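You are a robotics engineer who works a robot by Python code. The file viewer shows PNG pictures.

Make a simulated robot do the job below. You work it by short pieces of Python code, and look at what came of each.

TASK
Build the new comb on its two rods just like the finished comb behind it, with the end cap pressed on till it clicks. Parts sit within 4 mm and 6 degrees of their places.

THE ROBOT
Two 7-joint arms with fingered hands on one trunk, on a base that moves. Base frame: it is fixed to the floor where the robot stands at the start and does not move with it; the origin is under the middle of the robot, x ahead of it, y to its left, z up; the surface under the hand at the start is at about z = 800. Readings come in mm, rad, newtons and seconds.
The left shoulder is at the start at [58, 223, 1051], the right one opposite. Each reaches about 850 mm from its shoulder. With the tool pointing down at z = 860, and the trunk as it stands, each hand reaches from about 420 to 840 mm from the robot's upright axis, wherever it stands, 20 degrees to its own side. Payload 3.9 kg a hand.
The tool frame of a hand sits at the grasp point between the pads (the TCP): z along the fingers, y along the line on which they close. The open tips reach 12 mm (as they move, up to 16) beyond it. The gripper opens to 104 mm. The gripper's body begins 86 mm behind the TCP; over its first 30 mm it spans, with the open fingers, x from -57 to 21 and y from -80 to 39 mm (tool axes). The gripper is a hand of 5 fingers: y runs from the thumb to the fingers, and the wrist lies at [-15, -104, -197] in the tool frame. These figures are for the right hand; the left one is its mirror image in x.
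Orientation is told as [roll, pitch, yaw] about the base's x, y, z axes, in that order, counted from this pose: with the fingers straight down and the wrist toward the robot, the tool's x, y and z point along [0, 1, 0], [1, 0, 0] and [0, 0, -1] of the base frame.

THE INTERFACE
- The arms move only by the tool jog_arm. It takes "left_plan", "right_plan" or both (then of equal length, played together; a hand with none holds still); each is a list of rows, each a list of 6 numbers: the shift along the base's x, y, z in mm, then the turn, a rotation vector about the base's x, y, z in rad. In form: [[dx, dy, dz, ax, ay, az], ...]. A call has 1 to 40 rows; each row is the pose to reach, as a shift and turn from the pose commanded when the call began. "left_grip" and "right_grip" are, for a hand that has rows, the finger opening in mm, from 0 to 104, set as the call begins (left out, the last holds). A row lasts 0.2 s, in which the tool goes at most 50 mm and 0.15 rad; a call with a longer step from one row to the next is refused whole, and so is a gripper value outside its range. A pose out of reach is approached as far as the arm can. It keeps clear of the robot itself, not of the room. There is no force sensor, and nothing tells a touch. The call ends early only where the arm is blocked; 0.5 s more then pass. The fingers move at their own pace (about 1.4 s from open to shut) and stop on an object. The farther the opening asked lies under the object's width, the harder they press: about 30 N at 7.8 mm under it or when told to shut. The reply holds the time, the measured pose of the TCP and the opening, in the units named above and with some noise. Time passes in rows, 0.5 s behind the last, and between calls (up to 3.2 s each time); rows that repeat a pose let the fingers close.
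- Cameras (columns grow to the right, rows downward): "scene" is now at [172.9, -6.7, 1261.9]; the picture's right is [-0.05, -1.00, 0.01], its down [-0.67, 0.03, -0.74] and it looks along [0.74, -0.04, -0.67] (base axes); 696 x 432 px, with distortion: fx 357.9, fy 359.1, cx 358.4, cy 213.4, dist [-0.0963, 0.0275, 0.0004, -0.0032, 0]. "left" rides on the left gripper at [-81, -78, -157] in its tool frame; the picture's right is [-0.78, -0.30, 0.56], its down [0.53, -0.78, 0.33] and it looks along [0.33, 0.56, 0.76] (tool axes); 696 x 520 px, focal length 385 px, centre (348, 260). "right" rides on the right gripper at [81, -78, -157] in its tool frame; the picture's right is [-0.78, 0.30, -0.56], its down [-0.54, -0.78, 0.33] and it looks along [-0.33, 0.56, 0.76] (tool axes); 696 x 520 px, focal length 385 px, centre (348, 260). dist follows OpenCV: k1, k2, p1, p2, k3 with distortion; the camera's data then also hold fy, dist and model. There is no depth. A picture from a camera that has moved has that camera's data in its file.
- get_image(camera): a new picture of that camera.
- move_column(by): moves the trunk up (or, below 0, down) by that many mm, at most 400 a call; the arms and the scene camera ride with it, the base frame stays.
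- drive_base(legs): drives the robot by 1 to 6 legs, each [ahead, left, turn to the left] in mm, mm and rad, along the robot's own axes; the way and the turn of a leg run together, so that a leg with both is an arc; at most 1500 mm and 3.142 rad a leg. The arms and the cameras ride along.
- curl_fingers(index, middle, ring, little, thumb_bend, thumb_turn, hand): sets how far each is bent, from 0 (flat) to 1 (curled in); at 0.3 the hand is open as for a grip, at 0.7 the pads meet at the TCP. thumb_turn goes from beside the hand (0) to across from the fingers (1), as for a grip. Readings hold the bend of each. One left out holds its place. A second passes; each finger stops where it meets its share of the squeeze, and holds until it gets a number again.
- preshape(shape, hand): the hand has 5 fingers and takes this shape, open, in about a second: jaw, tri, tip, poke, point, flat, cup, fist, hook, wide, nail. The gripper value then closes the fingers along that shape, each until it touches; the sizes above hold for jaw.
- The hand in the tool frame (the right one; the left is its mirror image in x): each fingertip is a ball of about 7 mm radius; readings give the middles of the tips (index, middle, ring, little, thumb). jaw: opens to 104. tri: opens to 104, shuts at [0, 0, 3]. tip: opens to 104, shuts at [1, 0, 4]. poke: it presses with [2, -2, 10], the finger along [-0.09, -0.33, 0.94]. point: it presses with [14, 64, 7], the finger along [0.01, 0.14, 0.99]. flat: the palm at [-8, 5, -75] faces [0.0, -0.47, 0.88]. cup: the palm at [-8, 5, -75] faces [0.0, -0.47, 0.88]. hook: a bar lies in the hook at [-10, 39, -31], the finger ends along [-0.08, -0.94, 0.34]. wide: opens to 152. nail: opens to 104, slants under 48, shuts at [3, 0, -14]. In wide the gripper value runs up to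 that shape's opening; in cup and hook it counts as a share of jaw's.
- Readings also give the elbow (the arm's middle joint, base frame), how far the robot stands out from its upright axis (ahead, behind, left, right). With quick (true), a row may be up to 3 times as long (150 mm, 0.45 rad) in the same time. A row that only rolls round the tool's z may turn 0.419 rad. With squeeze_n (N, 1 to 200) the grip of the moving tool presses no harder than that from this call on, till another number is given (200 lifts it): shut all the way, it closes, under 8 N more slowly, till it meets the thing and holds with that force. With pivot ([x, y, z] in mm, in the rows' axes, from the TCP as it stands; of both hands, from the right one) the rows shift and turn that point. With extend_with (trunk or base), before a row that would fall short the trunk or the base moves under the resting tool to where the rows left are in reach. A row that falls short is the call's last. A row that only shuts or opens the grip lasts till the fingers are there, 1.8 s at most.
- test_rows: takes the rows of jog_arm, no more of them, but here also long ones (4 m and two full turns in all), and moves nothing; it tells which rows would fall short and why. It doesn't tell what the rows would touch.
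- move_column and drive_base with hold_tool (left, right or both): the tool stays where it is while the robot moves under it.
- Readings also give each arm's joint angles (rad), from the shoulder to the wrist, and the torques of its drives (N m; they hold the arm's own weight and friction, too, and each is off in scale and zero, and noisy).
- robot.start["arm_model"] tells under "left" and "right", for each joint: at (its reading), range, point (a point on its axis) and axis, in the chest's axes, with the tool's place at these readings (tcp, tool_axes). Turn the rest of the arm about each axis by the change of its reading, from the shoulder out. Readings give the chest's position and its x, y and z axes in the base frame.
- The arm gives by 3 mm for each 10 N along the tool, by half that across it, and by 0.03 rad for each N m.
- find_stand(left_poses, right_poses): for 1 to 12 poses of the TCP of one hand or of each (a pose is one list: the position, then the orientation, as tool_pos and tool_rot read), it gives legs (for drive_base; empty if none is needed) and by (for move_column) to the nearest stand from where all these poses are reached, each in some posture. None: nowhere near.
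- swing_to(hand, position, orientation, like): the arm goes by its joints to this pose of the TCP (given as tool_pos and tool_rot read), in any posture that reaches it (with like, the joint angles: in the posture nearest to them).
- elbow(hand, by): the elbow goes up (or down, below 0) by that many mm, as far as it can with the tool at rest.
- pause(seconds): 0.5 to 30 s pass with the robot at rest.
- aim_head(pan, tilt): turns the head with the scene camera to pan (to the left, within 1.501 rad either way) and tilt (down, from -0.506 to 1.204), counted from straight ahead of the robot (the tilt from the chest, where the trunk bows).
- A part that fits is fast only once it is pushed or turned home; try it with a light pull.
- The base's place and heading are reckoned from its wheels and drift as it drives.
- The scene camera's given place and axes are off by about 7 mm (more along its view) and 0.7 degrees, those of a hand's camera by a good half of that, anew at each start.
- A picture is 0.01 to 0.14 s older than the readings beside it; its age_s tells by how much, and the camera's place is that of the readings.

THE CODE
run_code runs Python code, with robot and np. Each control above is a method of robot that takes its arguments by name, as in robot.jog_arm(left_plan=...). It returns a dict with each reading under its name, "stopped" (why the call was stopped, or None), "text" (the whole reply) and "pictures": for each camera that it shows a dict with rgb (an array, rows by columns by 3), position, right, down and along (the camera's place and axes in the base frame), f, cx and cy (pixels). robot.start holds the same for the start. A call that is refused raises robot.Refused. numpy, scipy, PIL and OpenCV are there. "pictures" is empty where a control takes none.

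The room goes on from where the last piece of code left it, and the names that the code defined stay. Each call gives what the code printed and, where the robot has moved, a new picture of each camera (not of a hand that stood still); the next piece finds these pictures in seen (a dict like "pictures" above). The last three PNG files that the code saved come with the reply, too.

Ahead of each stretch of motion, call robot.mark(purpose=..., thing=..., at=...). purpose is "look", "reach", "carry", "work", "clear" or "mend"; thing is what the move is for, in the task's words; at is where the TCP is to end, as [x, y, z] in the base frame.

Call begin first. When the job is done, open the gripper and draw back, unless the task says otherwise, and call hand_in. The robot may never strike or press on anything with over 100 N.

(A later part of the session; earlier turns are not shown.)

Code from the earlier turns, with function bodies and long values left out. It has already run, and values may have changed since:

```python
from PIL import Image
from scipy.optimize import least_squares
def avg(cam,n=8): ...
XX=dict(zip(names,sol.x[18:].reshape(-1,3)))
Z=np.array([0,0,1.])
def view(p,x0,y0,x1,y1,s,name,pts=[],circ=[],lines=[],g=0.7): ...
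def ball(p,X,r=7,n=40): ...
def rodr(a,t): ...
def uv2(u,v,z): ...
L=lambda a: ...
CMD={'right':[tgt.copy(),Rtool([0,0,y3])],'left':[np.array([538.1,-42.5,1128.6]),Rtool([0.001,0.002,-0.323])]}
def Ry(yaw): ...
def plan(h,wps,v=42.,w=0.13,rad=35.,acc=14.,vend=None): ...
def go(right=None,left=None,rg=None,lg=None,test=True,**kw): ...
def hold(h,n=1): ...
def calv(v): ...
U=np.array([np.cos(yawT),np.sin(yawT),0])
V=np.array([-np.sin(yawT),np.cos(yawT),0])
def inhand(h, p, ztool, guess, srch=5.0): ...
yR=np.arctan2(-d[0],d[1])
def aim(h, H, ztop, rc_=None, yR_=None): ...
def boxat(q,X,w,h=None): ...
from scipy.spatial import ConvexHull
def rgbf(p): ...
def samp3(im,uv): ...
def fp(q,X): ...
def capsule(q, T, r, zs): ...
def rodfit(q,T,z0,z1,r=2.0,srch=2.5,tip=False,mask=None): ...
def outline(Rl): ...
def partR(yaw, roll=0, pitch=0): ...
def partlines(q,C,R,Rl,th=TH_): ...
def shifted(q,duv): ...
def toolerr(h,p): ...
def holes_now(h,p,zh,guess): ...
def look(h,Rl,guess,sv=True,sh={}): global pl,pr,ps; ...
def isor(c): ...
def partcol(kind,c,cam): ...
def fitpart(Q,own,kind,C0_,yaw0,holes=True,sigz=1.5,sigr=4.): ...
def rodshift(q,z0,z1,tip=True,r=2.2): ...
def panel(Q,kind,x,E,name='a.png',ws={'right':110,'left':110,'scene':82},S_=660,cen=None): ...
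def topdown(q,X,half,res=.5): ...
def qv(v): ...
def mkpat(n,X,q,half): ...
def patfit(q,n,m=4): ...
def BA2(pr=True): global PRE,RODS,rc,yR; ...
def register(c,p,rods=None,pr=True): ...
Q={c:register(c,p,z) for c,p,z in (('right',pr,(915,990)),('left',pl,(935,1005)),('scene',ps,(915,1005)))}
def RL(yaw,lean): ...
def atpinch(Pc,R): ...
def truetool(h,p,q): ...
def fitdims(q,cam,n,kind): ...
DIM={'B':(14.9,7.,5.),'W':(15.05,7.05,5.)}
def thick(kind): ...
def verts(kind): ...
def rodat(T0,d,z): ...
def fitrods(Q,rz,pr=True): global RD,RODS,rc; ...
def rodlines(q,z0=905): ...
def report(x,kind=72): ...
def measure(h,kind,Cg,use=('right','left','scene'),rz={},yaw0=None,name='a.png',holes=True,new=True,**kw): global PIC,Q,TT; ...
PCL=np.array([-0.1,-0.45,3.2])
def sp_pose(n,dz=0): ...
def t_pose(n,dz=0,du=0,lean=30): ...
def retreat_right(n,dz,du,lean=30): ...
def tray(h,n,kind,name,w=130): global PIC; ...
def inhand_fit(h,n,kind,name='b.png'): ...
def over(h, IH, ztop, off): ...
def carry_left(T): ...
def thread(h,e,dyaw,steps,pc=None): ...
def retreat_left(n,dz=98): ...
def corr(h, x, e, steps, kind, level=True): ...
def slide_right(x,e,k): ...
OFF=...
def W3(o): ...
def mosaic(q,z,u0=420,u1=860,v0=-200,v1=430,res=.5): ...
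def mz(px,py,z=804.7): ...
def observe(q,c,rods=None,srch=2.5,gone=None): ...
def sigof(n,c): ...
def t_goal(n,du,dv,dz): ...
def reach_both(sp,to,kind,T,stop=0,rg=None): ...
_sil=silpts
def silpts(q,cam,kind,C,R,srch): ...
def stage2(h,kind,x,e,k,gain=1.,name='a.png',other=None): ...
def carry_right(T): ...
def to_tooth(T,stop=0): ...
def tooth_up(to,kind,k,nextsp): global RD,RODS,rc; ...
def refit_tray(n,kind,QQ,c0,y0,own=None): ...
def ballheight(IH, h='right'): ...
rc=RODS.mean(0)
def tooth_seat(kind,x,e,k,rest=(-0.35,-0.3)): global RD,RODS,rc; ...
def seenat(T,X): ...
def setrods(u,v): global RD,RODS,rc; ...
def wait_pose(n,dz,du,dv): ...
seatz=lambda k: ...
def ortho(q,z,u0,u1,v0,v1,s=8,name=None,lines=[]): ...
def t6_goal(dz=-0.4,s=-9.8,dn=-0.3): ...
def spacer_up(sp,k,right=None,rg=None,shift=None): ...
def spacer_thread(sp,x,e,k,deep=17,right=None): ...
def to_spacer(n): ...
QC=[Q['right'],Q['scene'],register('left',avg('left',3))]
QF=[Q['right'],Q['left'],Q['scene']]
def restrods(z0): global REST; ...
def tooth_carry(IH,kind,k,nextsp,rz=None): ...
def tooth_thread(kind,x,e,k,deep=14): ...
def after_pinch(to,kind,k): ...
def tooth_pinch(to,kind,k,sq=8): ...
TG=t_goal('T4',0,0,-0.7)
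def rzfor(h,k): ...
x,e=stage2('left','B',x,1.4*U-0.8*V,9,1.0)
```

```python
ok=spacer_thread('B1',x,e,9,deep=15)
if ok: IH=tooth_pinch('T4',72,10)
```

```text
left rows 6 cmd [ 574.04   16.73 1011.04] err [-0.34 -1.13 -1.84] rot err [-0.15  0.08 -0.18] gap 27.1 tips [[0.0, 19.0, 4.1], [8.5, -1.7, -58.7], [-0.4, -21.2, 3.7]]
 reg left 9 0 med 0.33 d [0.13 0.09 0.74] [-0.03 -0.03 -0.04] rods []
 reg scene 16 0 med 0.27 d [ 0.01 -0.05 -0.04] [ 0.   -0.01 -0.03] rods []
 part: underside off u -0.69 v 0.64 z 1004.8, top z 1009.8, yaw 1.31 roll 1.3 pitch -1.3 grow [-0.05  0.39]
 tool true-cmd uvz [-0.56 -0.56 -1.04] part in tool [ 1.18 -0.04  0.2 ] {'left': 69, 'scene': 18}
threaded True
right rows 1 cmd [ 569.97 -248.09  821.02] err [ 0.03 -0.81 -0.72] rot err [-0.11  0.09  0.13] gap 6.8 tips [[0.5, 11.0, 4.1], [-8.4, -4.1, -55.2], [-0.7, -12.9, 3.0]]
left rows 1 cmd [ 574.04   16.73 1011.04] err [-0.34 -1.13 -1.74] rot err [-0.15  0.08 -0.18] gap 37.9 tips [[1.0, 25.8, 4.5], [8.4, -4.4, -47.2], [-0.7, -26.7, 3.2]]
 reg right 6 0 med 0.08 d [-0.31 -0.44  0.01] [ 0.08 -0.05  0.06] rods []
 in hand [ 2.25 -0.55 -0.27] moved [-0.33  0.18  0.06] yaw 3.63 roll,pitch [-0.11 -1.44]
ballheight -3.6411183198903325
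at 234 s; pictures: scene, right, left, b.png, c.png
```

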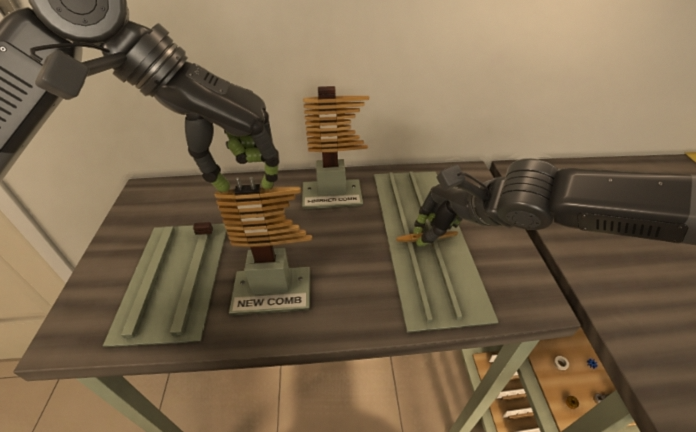

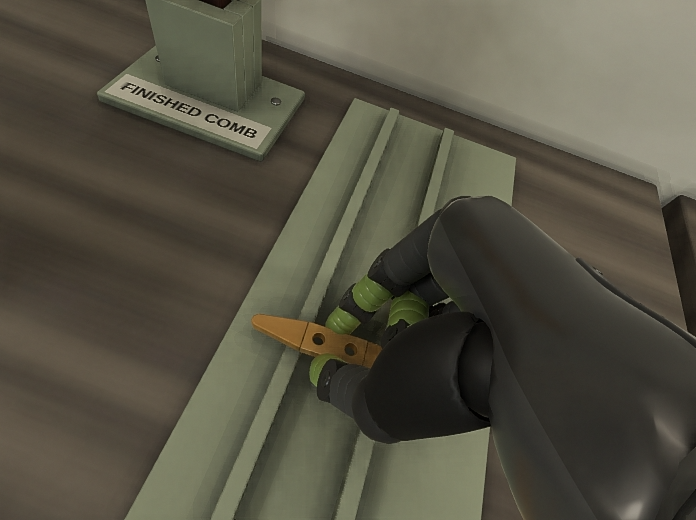

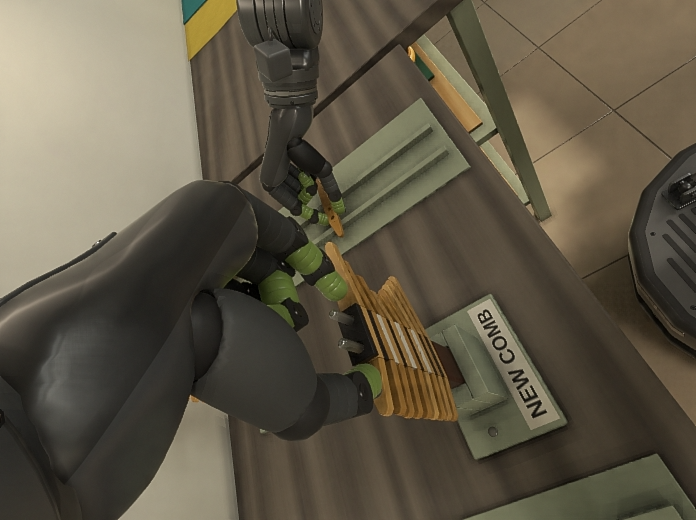

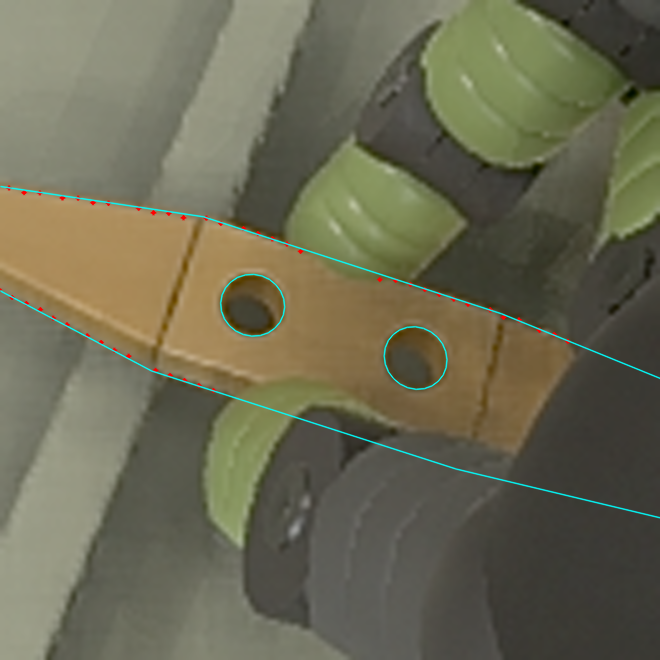

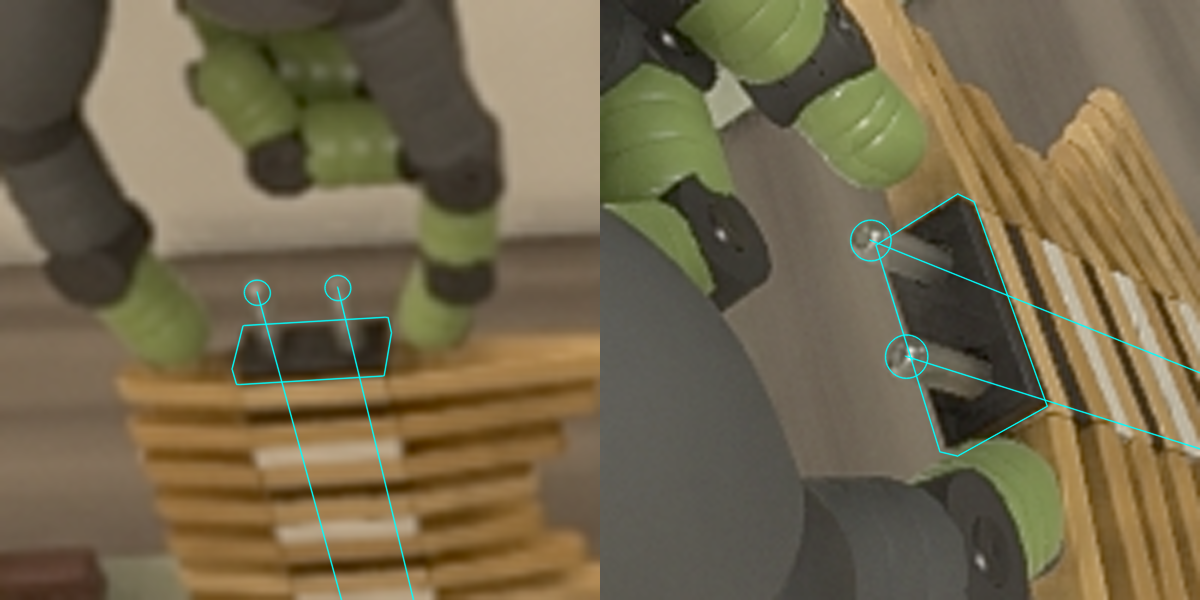

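```python
DIM['C']=(15.,7.,18.)
def capview(q,c,y,w,s,kind='C',R=None):
    R=partR(y) if R is None else R
    a,b,h=DIM[kind];ls=[]
    for z in (0,-h/2,-h):
        ls.append(fp(q,c+np.array([[a,b,z],[-a,b,z],[-a,-b,z],[a,-b,z],[a,b,z]])@R.T))
    for sx in (a,-a):
        for sy in (b,-b): ls.append(fp(q,c+np.array([[sx,sy,0],[sx,sy,-h]])@R.T))
    return view(q,*boxat(q,c-[0,0,h/2],w),s,None,lines=ls,g=.55)
QQ={'right':QC[0],'scene':QC[1],'left':QC[2]}
c=uv2(667,305,834.2)
xx,E=fitpart(QQ,None,'C',c,yR,holes=False,sigz=.2,sigr=1.);print(xx[:3]@U,xx[:3]@V,xx[2],np.degrees(xx[3]-yR),np.degrees(xx[4:6]),xx[6:])
Image.fromarray(np.hstack([capview(QC[0],xx[:3],xx[3],60,10),capview(QC[1],xx[:3],xx[3],40,15),capview(QC[2],xx[:3],xx[3],75,8)])).save('a.png')
QQ={'right':QF[0],'left':QF[1],'scene':QF[2]};cf=uv2(780.7,70.6,1026.2)
Image.fromarray(np.hstack([capview(QF[0],cf,yR,75,8),capview(QF[1],cf,yR,75,8)])).save('b.png')
```

```text
667.5520655382126 305.44768253385934 833.6932913187322 0.10100348264125637 [ 0.62 -0.39] [-0.45 -0.12 -0.61]
at 234 s; pictures: a.png, b.png
```

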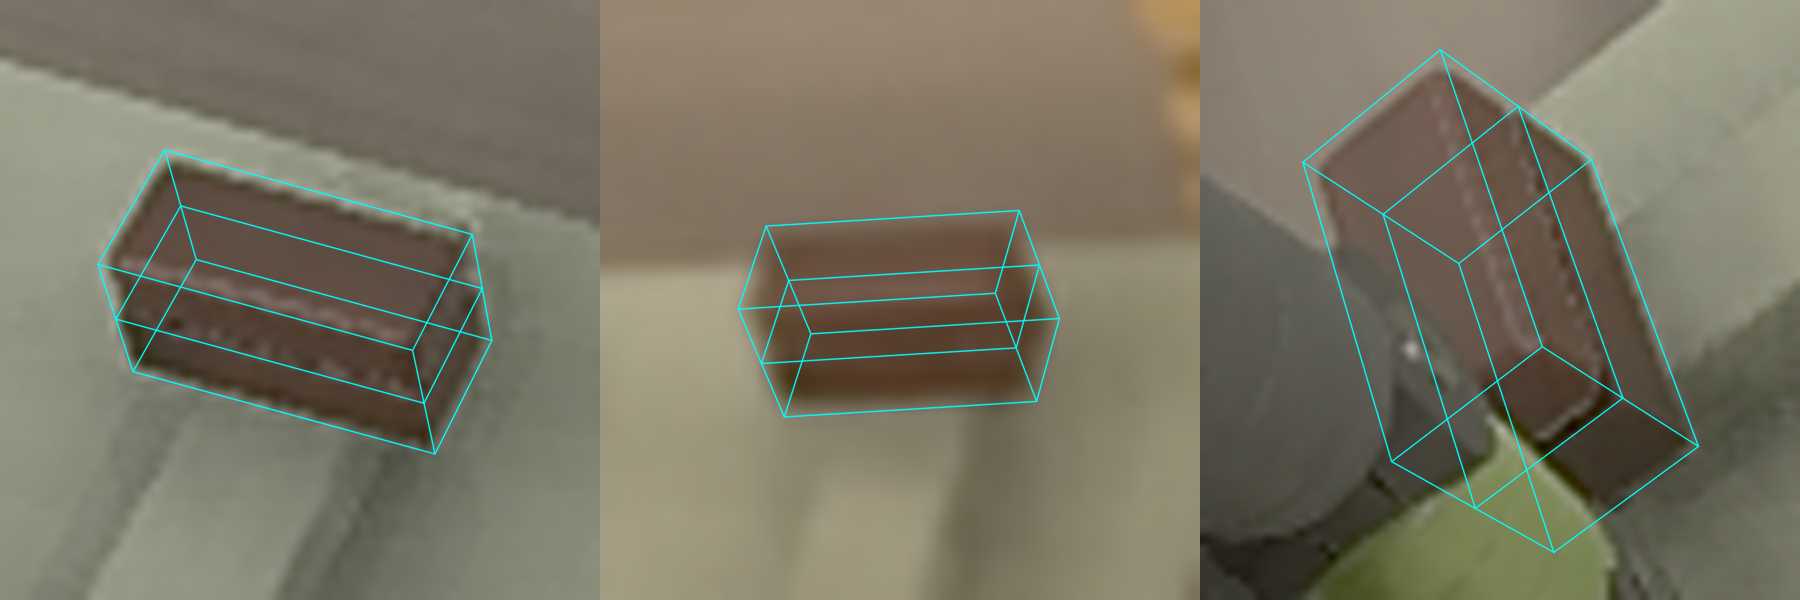

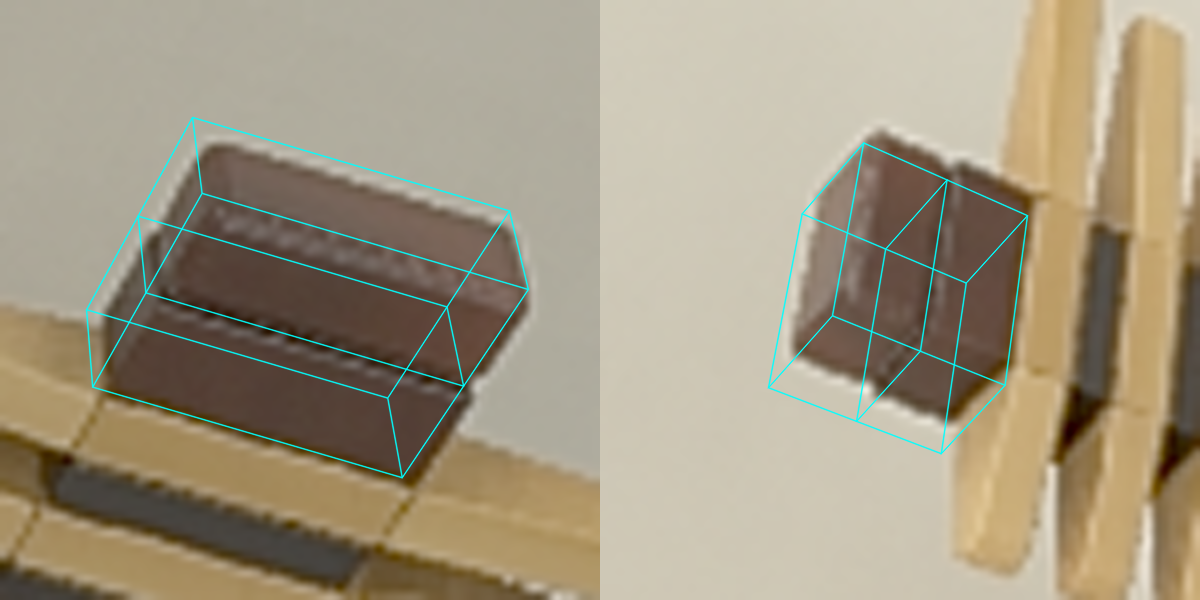

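```python
WP=(uv2(565,322,972),Ry(yR-np.pi/2))
x,e=tooth_carry(IH,72,10,WP)
print(e)
```

```text
right rows 12 cmd [ 573.85   13.96 1025.91] err [1.65 0.24 0.29] rot err [0.08 0.11 0.13] gap 7.2 tips [[0.5, 11.0, 4.1], [-9.0, -2.4, -59.2], [-0.7, -12.9, 3.0]]
left rows 12 cmd [632.66 150.48 972.  ] err [-1.76 -1.08 -0.3 ] rot err [-0.32 -0.08 -0.18] gap 38.6 tips [[1.0, 25.8, 4.5], [7.7, -4.1, -46.7], [-0.7, -26.7, 3.2]]
 reg right 5 0 med 0.06 d [-0.31 -0.16  0.4 ] [ 0.1  -0.04  0.11] rods []
 reg left 8 0 med 0.21 d [-0.32 -0.73 -0.09] [-0.03  0.01 -0.14] rods []
 reg scene 15 0 med 0.22 d [-0.01 -0.06 -0.03] [ 0.   -0.01 -0.03] rods []
 part: underside off u 0.76 v 0.10 z 1021.1, top z 1027.1, yaw -1.06 roll 2.7 pitch -2.1 grow [ 0.05 -0.13 -0.04]
 tool true-cmd uvz [ 1.46 -0.55  0.47] part in tool [2.22 0.03 0.22] {'right': 92, 'left': 60, 'scene': 69}
[ 0.76 -0.11  0.  ]
at 238 s; pictures: scene, right, left, a.png
```

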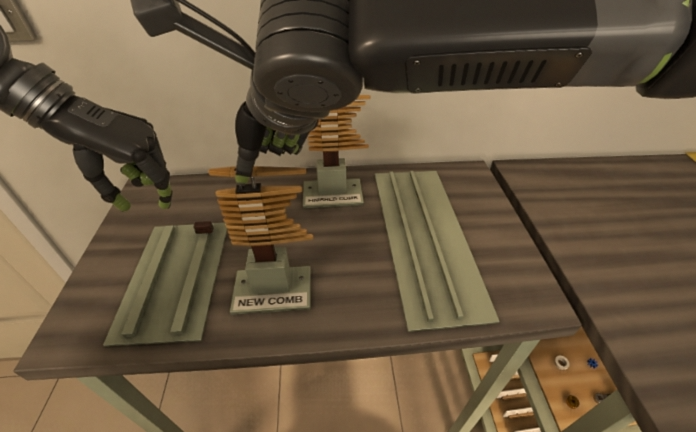

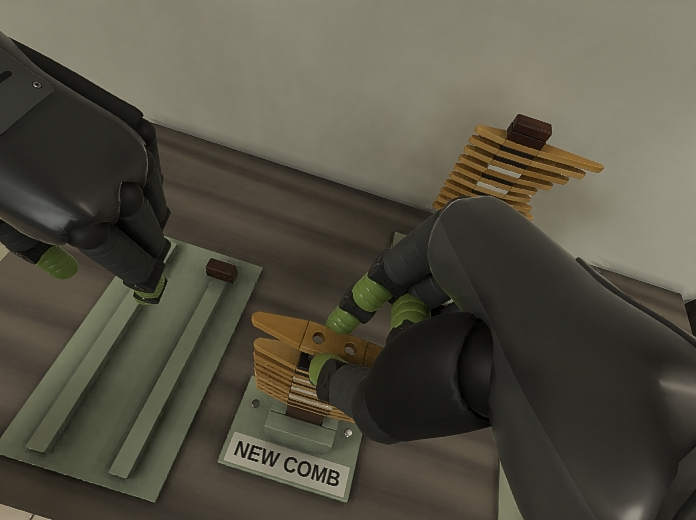

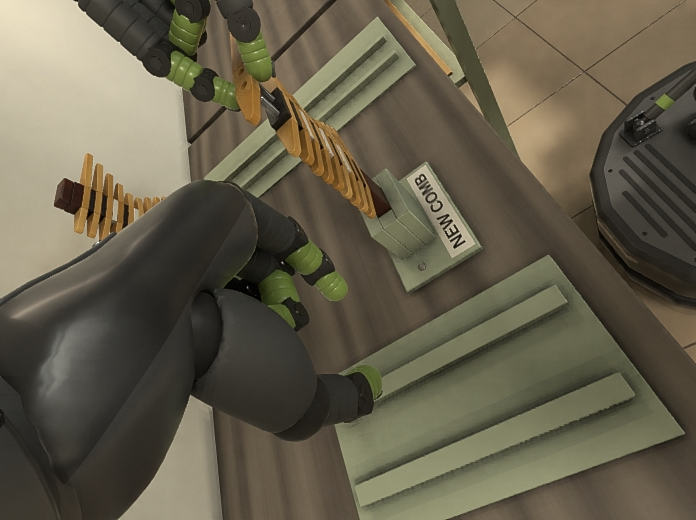

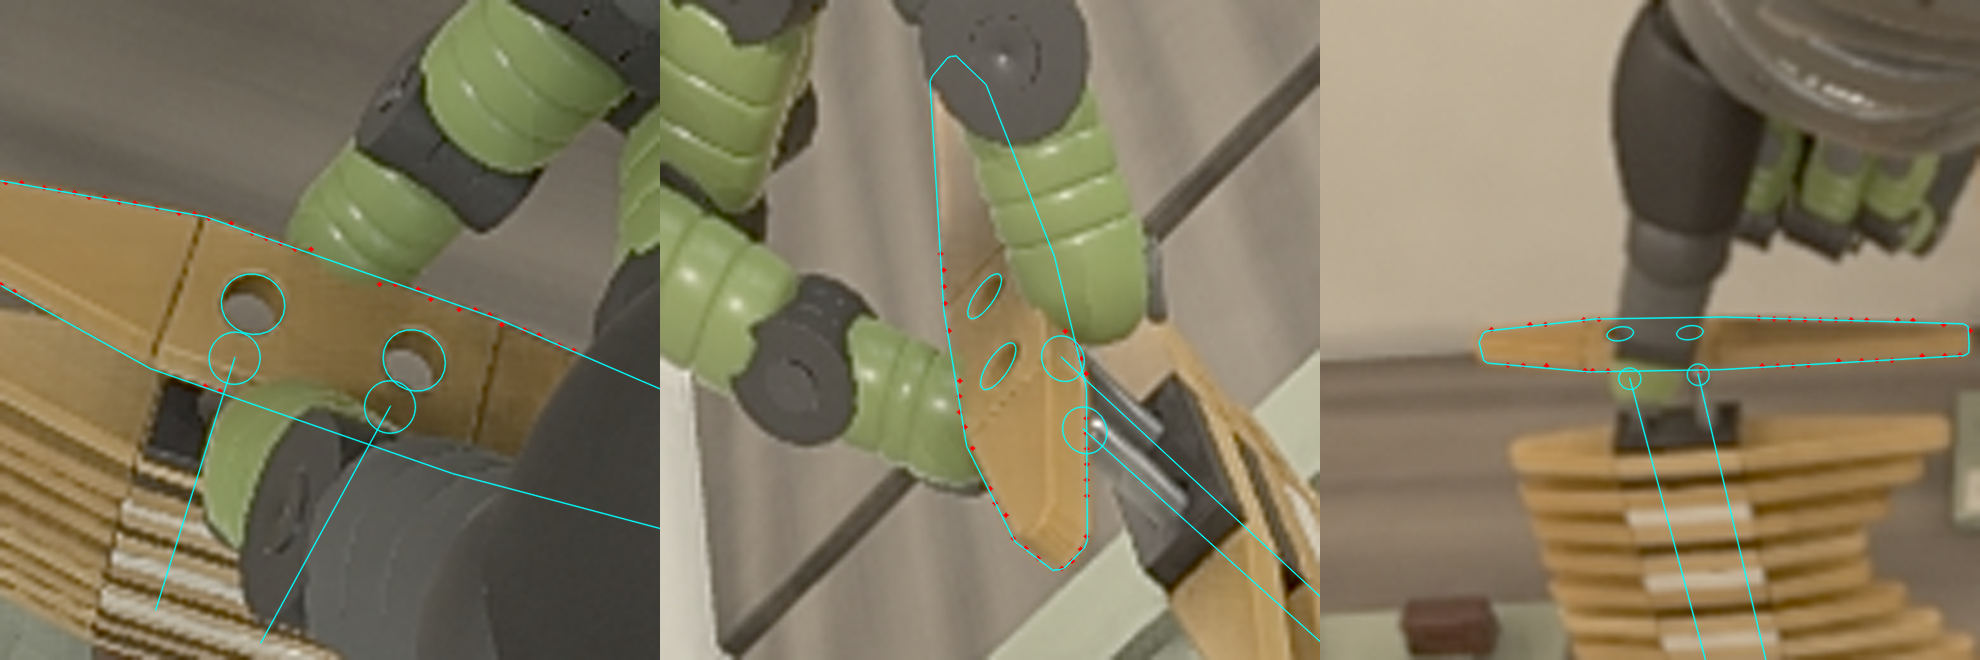

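```python
robot.mark(purpose="work",thing="slide tooth 10 down the rods",at=L(CMD['right'][0]-[0,0,18.6]))
st=(1,3,4.5,6.5,9,12,15.5,18.6)
go(right=corr('right',x,0.7*U,st,72),test=False)
x,e=measure('right',72,np.r_[rc[:2],1008.4],rz={},holes=False,name='b.png',sigr=2)
```

```text
right rows 8 cmd [ 573.15   14.32 1007.34] err [ 0.85 -0.92 -0.54] rot err [0.03 0.14 0.1 ] gap 7.6 tips [[1.0, 10.9, 4.5], [-9.0, -2.4, -59.2], [2.4, -12.7, 3.0]]
 reg right 5 0 med 0.07 d [ 0.05 -0.34  0.59] [ 0.26 -0.01 -0.08] rods []
 reg left 8 0 med 0.21 d [-0.31 -0.81 -0.08] [-0.03  0.01 -0.13] rods []
 reg scene 15 0 med 0.18 d [-0.03 -0.03 -0.01] [ 0.01 -0.01 -0.05] rods []
 part: underside off u -0.21 v 1.57 z 1003.5, top z 1009.5, yaw -2.48 roll 1.7 pitch 0.2 grow [-0.24  0.13  0.17]
 tool true-cmd uvz [ 1.1  -0.55  0.7 ] part in tool [3.94 0.12 0.07] {'right': 69, 'left': 37, 'scene': 30}
at 240 s; pictures: scene, right, b.png
```

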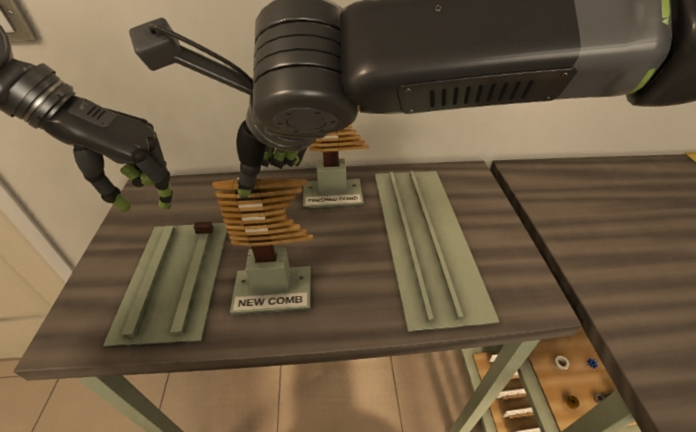

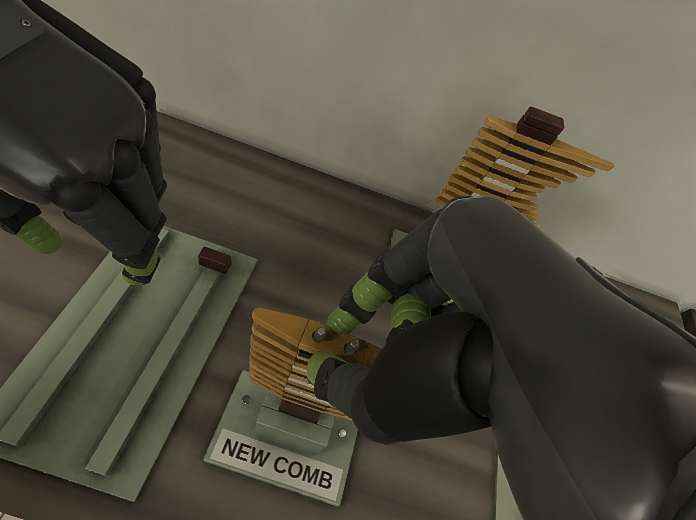

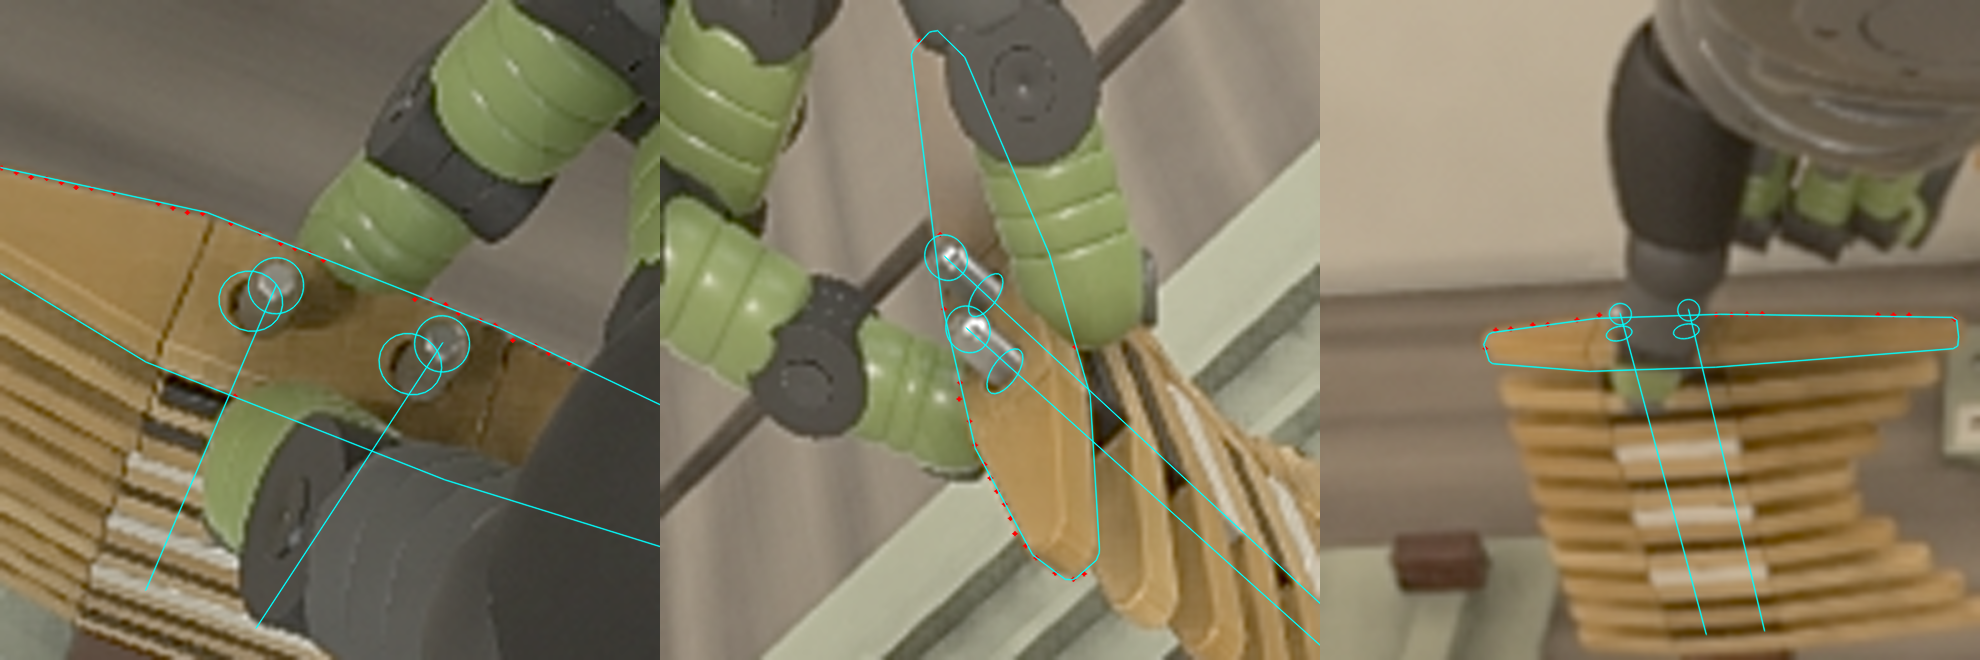

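```python
P,R=CMD['right'];R2=rodr(Z,np.radians(1.8))@R
go(right=[(P-[0,0,1.3]-0.7*V,R2)],test=False)
robot.mark(purpose="clear",thing="tooth 10",at=L(CMD['right'][0]+[0,0,22]))
go(right=hold('right'),rg=19,test=False)
x,e=measure('right',72,np.r_[rc[:2],1008.2],rz={},holes=False,name='b.png',sigr=2)
QR=dict(Q)
```

```text
right rows 1 cmd [ 572.95   13.65 1006.04] err [-0.25  0.75 -0.54] rot err [ 0.01  0.27 -0.21] gap 6.3 tips [[0.8, 11.2, 4.1], [-9.0, -2.4, -59.2], [0.8, -12.7, 3.2]]
right rows 1 cmd [ 572.95   13.65 1006.04] err [-0.15  0.65 -0.94] rot err [ 0.01  0.27 -0.21] gap 19.8 tips [[0.1, 17.2, 4.5], [-8.1, -4.4, -49.2], [0.0, -18.4, 2.9]]
 reg right 5 0 med 0.07 d [-0.04 -0.18  0.55] [ 0.1  -0.02 -0.04] rods []
 reg left 8 0 med 0.23 d [-0.33 -0.75 -0.15] [-0.03  0.01 -0.13] rods []
 reg scene 15 0 med 0.15 d [-0.03 -0.05 -0.02] [ 0.01 -0.02 -0.05] rods []
 part: underside off u -0.34 v 0.97 z 1001.4, top z 1007.4, yaw 1.96 roll -0.4 pitch 0.2 grow [-0.13  0.03  0.05]
 tool true-cmd uvz [1.05 0.49 0.23] part in tool [ 2.93 -0.08  0.02] {'right': 100, 'left': 49, 'scene': 24}
at 242 s; pictures: scene, right, b.png
```

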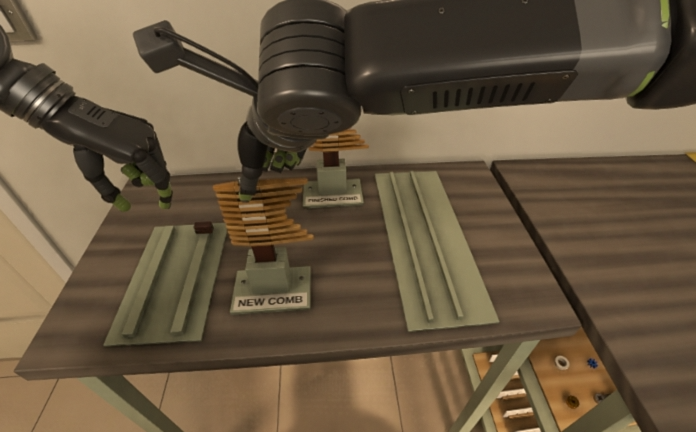

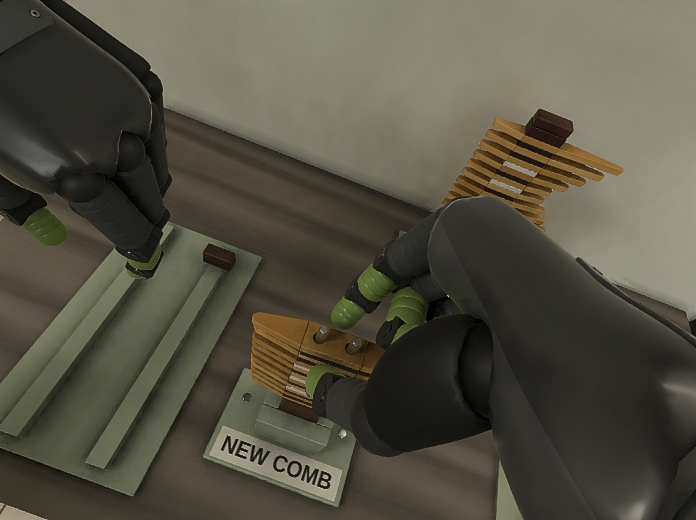

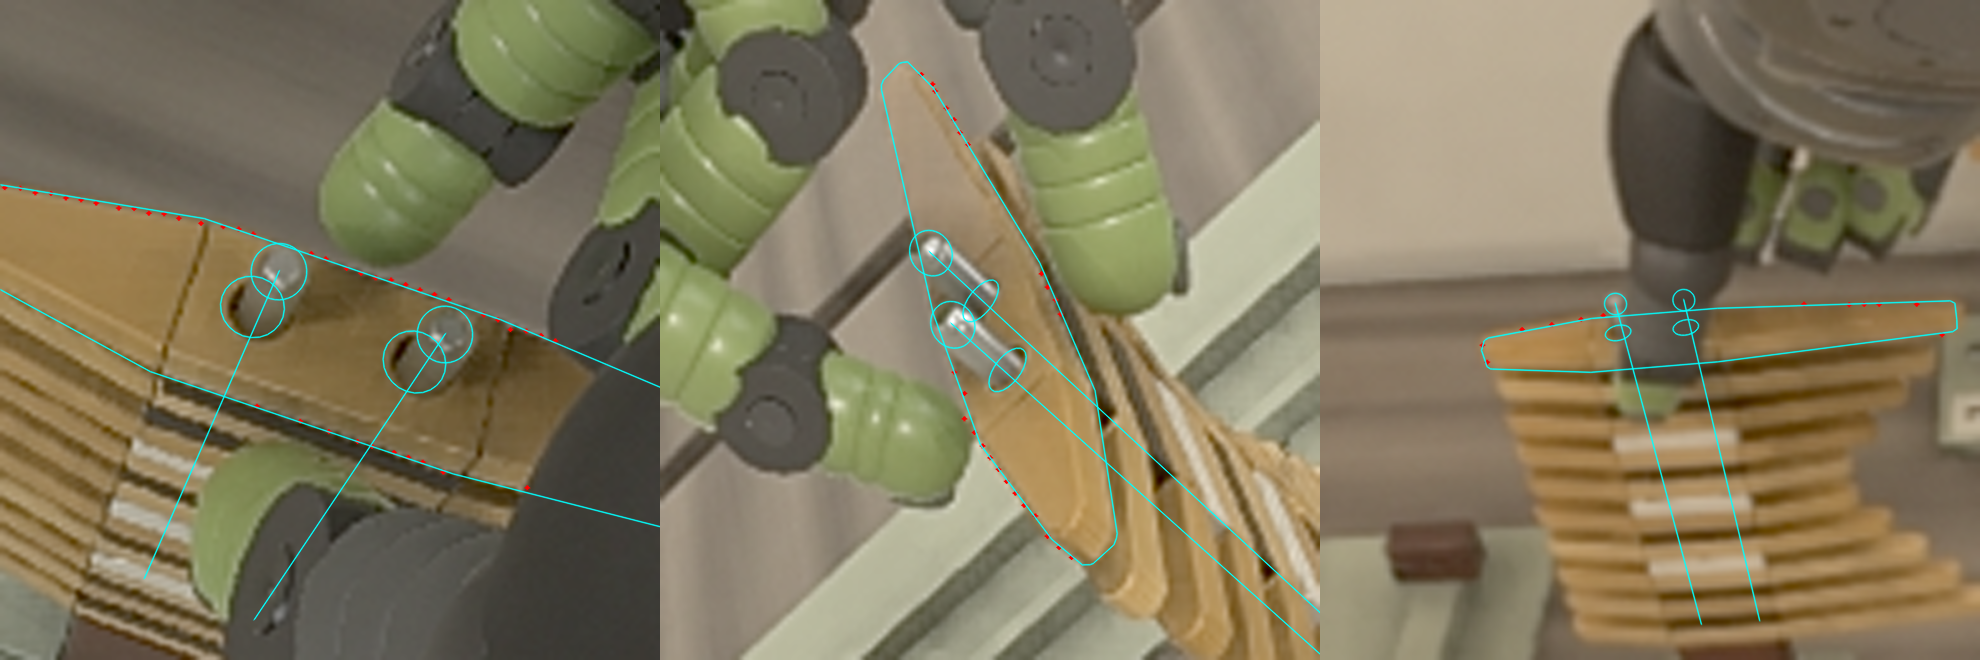

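```python
_verts=verts
def verts(kind):
    if kind!='C':return _verts(kind)
    a,b,h=DIM['C'];f=lambda i,c:np.array([(sx*(a-i-dx),sy*(b-i-dy)) for sx in (1,-1) for sy in (1,-1) for dx,dy in ((c,0),(0,c))])
    return np.vstack([np.c_[f(i,c),np.full(8,z)] for i,c,z in ((1.3,.4,0),(0.1,.9,-1.3),(0.1,.9,-h/2+1.3),(0,.3,-h/2-.4),(0,.3,-h+.4),(.4,.2,-h))])
def fitcap(QQ,c,y,H=None,**kw):
    qs=list(QQ);x=np.r_[c[:2],c[2]-DIM['C'][2],y,DIM['C'][2]]
    for srch in (3,2,1.5):
        DIM['C']=(15.,7.,x[4]);h0=x[4];E=[_sil(q,cam,'C',x[:3]+[0,0,x[4]],partR(x[3]),srch) for cam,q in qs]
        def res(x):
            o=[]
            for (cam,q),(M,N,T) in zip(qs,E):
                M2=M.copy();M2[:,2]=(M[:,2]+h0)*x[4]/h0
                o.append(((fp(q,x[:3]+M2@partR(x[3]).T)-T)*N).sum(1)/(.8 if cam=='scene' else .4))
            return np.concatenate(o)
        s=least_squares(res,x,loss='cauchy',x_scale=[1,1,1,.02,1]);x=s.x
    DIM['C']=(15.,7.,x[4]);print('u %.2f v %.2f bottom %.2f yaw %.2f H %.2f'%(x[:3]@U,x[:3]@V,x[2],np.degrees(x[3]-yR),x[4]),np.median(np.abs(s.fun)),len(s.fun));return x
DIM['C']=(15.,7.,17.5)
xf=fitcap([('right',QF[0]),('left',QF[1]),('scene',QF[2]),('right',QR['right']),('left',QR['left'])],uv2(780.2,68.7,1025.5),yR)
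DIM['C']=(15.,7.,17.5)
xc=fitcap([('right',QC[0]),('scene',QC[1]),('left',QC[2]),('right',QR['right']),('scene',QR['scene'])],uv2(667.5,305.4,833.6),yR)
def hullview(q,c,R,w,s,kind='C',extra=[]):
    uv=fp(q,c+verts(kind)@R.T);hv=ConvexHull(uv).vertices
    return view(q,*boxat(q,c-[0,0,8],w),s,None,lines=[uv[np.r_[hv,hv[0]]]]+extra,g=.55)
cc=xc[:3]+[0,0,xc[4]]
Image.fromarray(np.hstack([hullview(QR['right'],cc,partR(xc[3]),60,10),hullview(QC[1],cc,partR(xc[3]),40,15),hullview(QC[2],cc,partR(xc[3]),75,8)])).save('a.png')
cf=xf[:3]+[0,0,xc[4]]
Image.fromarray(np.hstack([hullview(QF[0],cf,partR(xf[3]),75,8),hullview(QF[1],cf,partR(xf[3]),75,8),hullview(QR['right'],cf,partR(xf[3]),75,8)])).save('b.png')
```

```text
u 777.59 v 69.80 bottom 1008.83 yaw 1.10 H 17.94 0.8916627668391914 212
u 667.64 v 305.63 bottom 816.37 yaw -0.12 H 17.46 0.376333985510718 233
at 242 s; pictures: a.png, b.png
```

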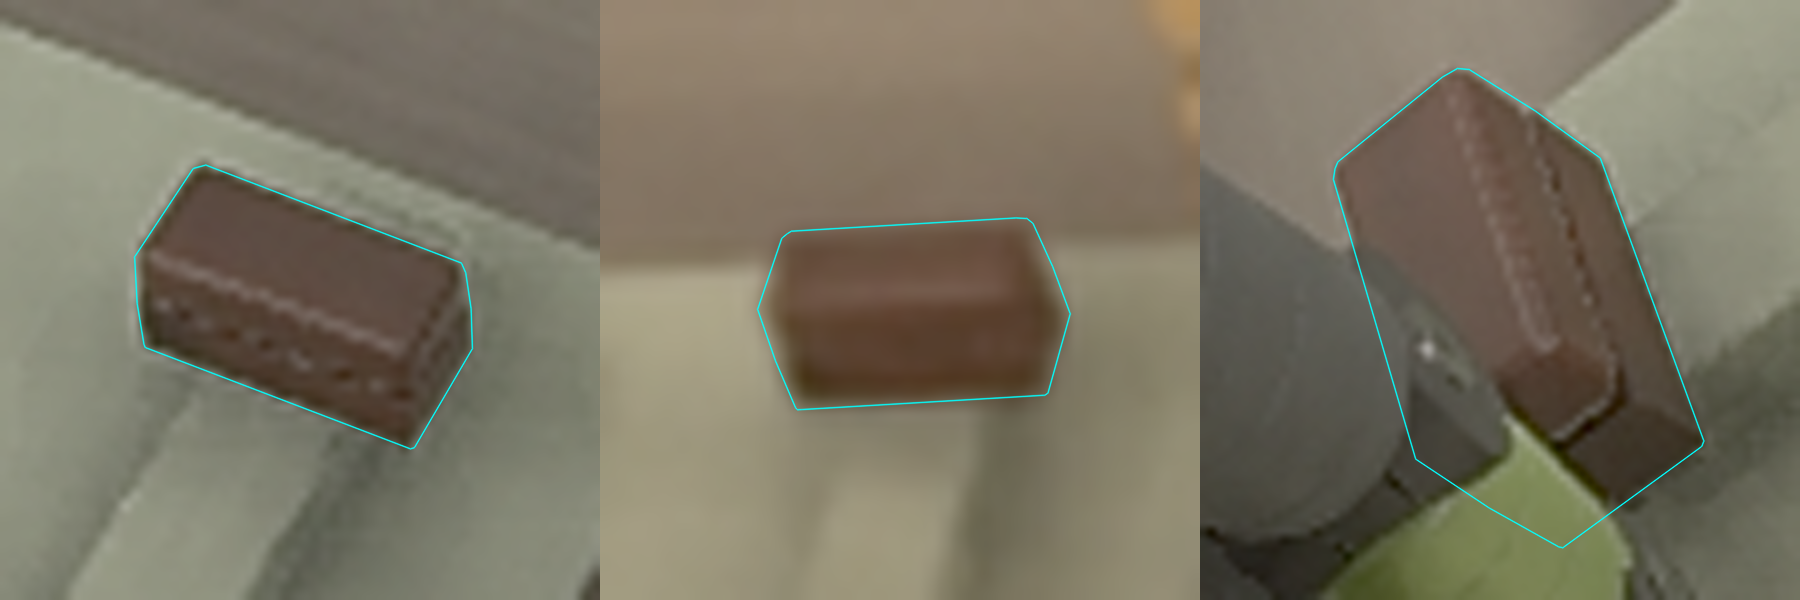

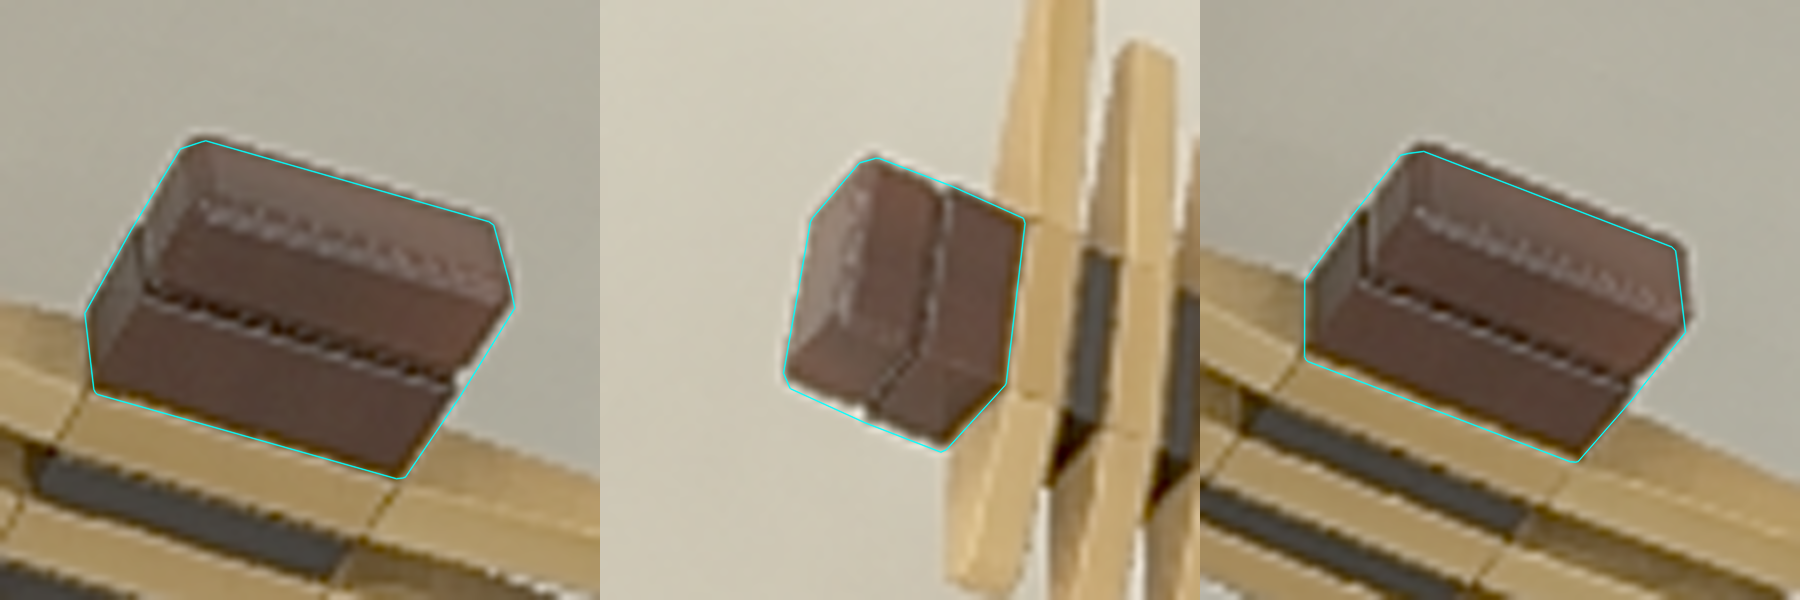

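```python
DIM['C']=(15.,7.,17.8)
Ptr,Rtr=truetool('right',PIC['right'],QR['right']);qq=QR['right']
def seenR(T,X): return fp(qq,Ptr+((np.atleast_2d(X)-T[0])@T[1])@Rtr.T)
pts=np.array([np.r_[rc[:2],1008],np.r_[rc[:2],1040],XX['nsR'],XX['nl0'],XX['nl3'],XX['cltFL'],XX['cltBL'],XX['cltBR']])
for u,v,z,yw,ln in ((520,30,1035,45,25),(520,30,990,45,25),(500,40,990,35,25),(490,50,980,25,35),(500,50,980,30,40),(480,60,985,20,40)):
    T=(uv2(u,v,z),RL(yR+np.radians(yw),ln));cam=T[0]+T[1]@np.array([81,-78,-157.]);d=pts[0]-cam
    print((u,v,z,yw,ln),'cam',np.round([cam@U,cam@V,cam[2]]),'dist %.0f dep %.0f az %.0f'%(np.linalg.norm(d),np.degrees(np.arcsin(-d[2]/np.linalg.norm(d))),np.degrees(np.arctan2(d@V,d@U))),seenR(T,pts).round().astype(int).tolist())
```

```text
(520, 30, 1035, 45, 25) cam [ 460.  -20. 1212.] dist 296 dep 43 az 66 [[277, 162], [278, 126], [291, 323], [229, 269], [255, 334], [141, 166], [308, 134], [349, 201]]
(520, 30, 990, 45, 25) cam [ 460.  -20. 1167.] dist 267 dep 36 az 66 [[278, 109], [280, 59], [294, 305], [226, 247], [254, 316], [131, 140], [311, 109], [355, 178]]
(500, 40, 990, 35, 25) cam [ 432.    1. 1167.] dist 263 dep 37 az 57 [[274, 114], [275, 64], [298, 306], [218, 258], [261, 323], [94, 160], [276, 106], [333, 171]]
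(490, 50, 980, 25, 35) cam [ 429.   -4. 1155.] dist 261 dep 34 az 57 [[252, 128], [241, 77], [323, 318], [234, 290], [291, 343], [96, 226], [256, 133], [326, 179]]
(500, 50, 980, 30, 40) cam [ 452.  -23. 1152.] dist 264 dep 33 az 64 [[257, 140], [242, 91], [339, 328], [254, 298], [305, 353], [134, 233], [287, 144], [352, 190]]
(480, 60, 985, 20, 40) cam [ 420.   -3. 1157.] dist 266 dep 34 az 55 [[257, 148], [243, 101], [343, 326], [253, 309], [315, 355], [111, 263], [255, 155], [328, 191]]
at 242 s; pictures: none, as the robot has not moved
```

```python
CAP=uv2(667.6,305.6,834.1);yC=yR
Rl=Ry(yC-np.pi/2);TC=(CAP-[0,0,5.0]-Rl@PCL-W3([-0.2,-1.3,-0.8]),Rl)
P,R=CMD['right'];TR=(uv2(520,30,992),RL(yR+np.radians(45),25))
pr_=plan('right',[(P-22*V+[0,0,21],R),(P-105*V+[0,0,14],R),TR],rad=[14,35])
pl_=plan('left',[(TC[0]+[0,0,40],Rl),TC],v=22,acc=4,rad=16)
robot.mark(purpose="reach",thing="end cap",at=L(TC[0]))
r=go(right=pr_,left=pl_)
pl=avg('left',3);ql=register('left',pl);Pt,Rt=truetool('left',pl,ql);et=Pt-CMD['left'][0]
qr=register('right',avg('right',3));qs=register('scene',avg('scene',3))
print('true-cmd',et@U,et@V,et[2],'cap top in tool',Rt.T@(CAP-Pt))
T_=Pt+np.array(r['left_fingertips'])@Rt.T
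Image.fromarray(np.hstack([hullview(ql,CAP,partR(yC),130,5,extra=[ball(ql,T_[i]) for i in (0,4)]),hullview(qs,CAP,partR(yC),65,10,extra=[ball(qs,T_[i]) for i in (0,4)])])).save('a.png')
C=np.r_[rc[:2],1010];ims=[]
for qq,w,s in ((qr,100,6),(qs,60,10)):
    uv=fp(qq,np.r_[rc[:2]+.5*V[:2],1007.9]+verts(72)@partR(yR+np.radians(2)).T);hv=ConvexHull(uv).vertices
    ims.append(view(qq,*boxat(qq,C,w),s,None,lines=[uv[np.r_[hv,hv[0]]]]+rodlines(qq)))
Image.fromarray(np.hstack(ims)).save('b.png')
```

```text
right rows 13 cmd [ 507.52 -117.15  992.  ] err [ 1.08 -0.05 -0.7 ] rot err [-0.11  0.4   0.04] gap 19.9 tips [[0.1, 17.2, 4.5], [-8.0, -4.4, -46.9], [0.0, -18.4, 2.9]]
left rows 13 cmd [727.06 106.68 833.1 ] err [-2.56 -1.68 -1.5 ] rot err [-0.32 -0.08 -0.18] gap 38.9 tips [[1.0, 25.8, 4.5], [7.6, -4.0, -47.4], [-0.7, -26.7, 3.2]]
 reg left 5 0 med 0.26 d [ 0.66 -0.28 -0.86] [0.06 0.22 0.1 ] rods []
 reg right 7 0 med 0.31 d [-0.47 -0.83  0.79] [ 0.09  0.11 -0.06] rods []
 reg scene 13 0 med 0.22 d [-0.04 -0.05 -0.09] [-0.   -0.01 -0.04] rods []
true-cmd -1.4594903389191296 -2.8240463577214765 -0.18036405824841495 cap top in tool [ 1.15 -1.97 -1.19]
at 246 s; pictures: scene, right, left, a.png, b.png
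```

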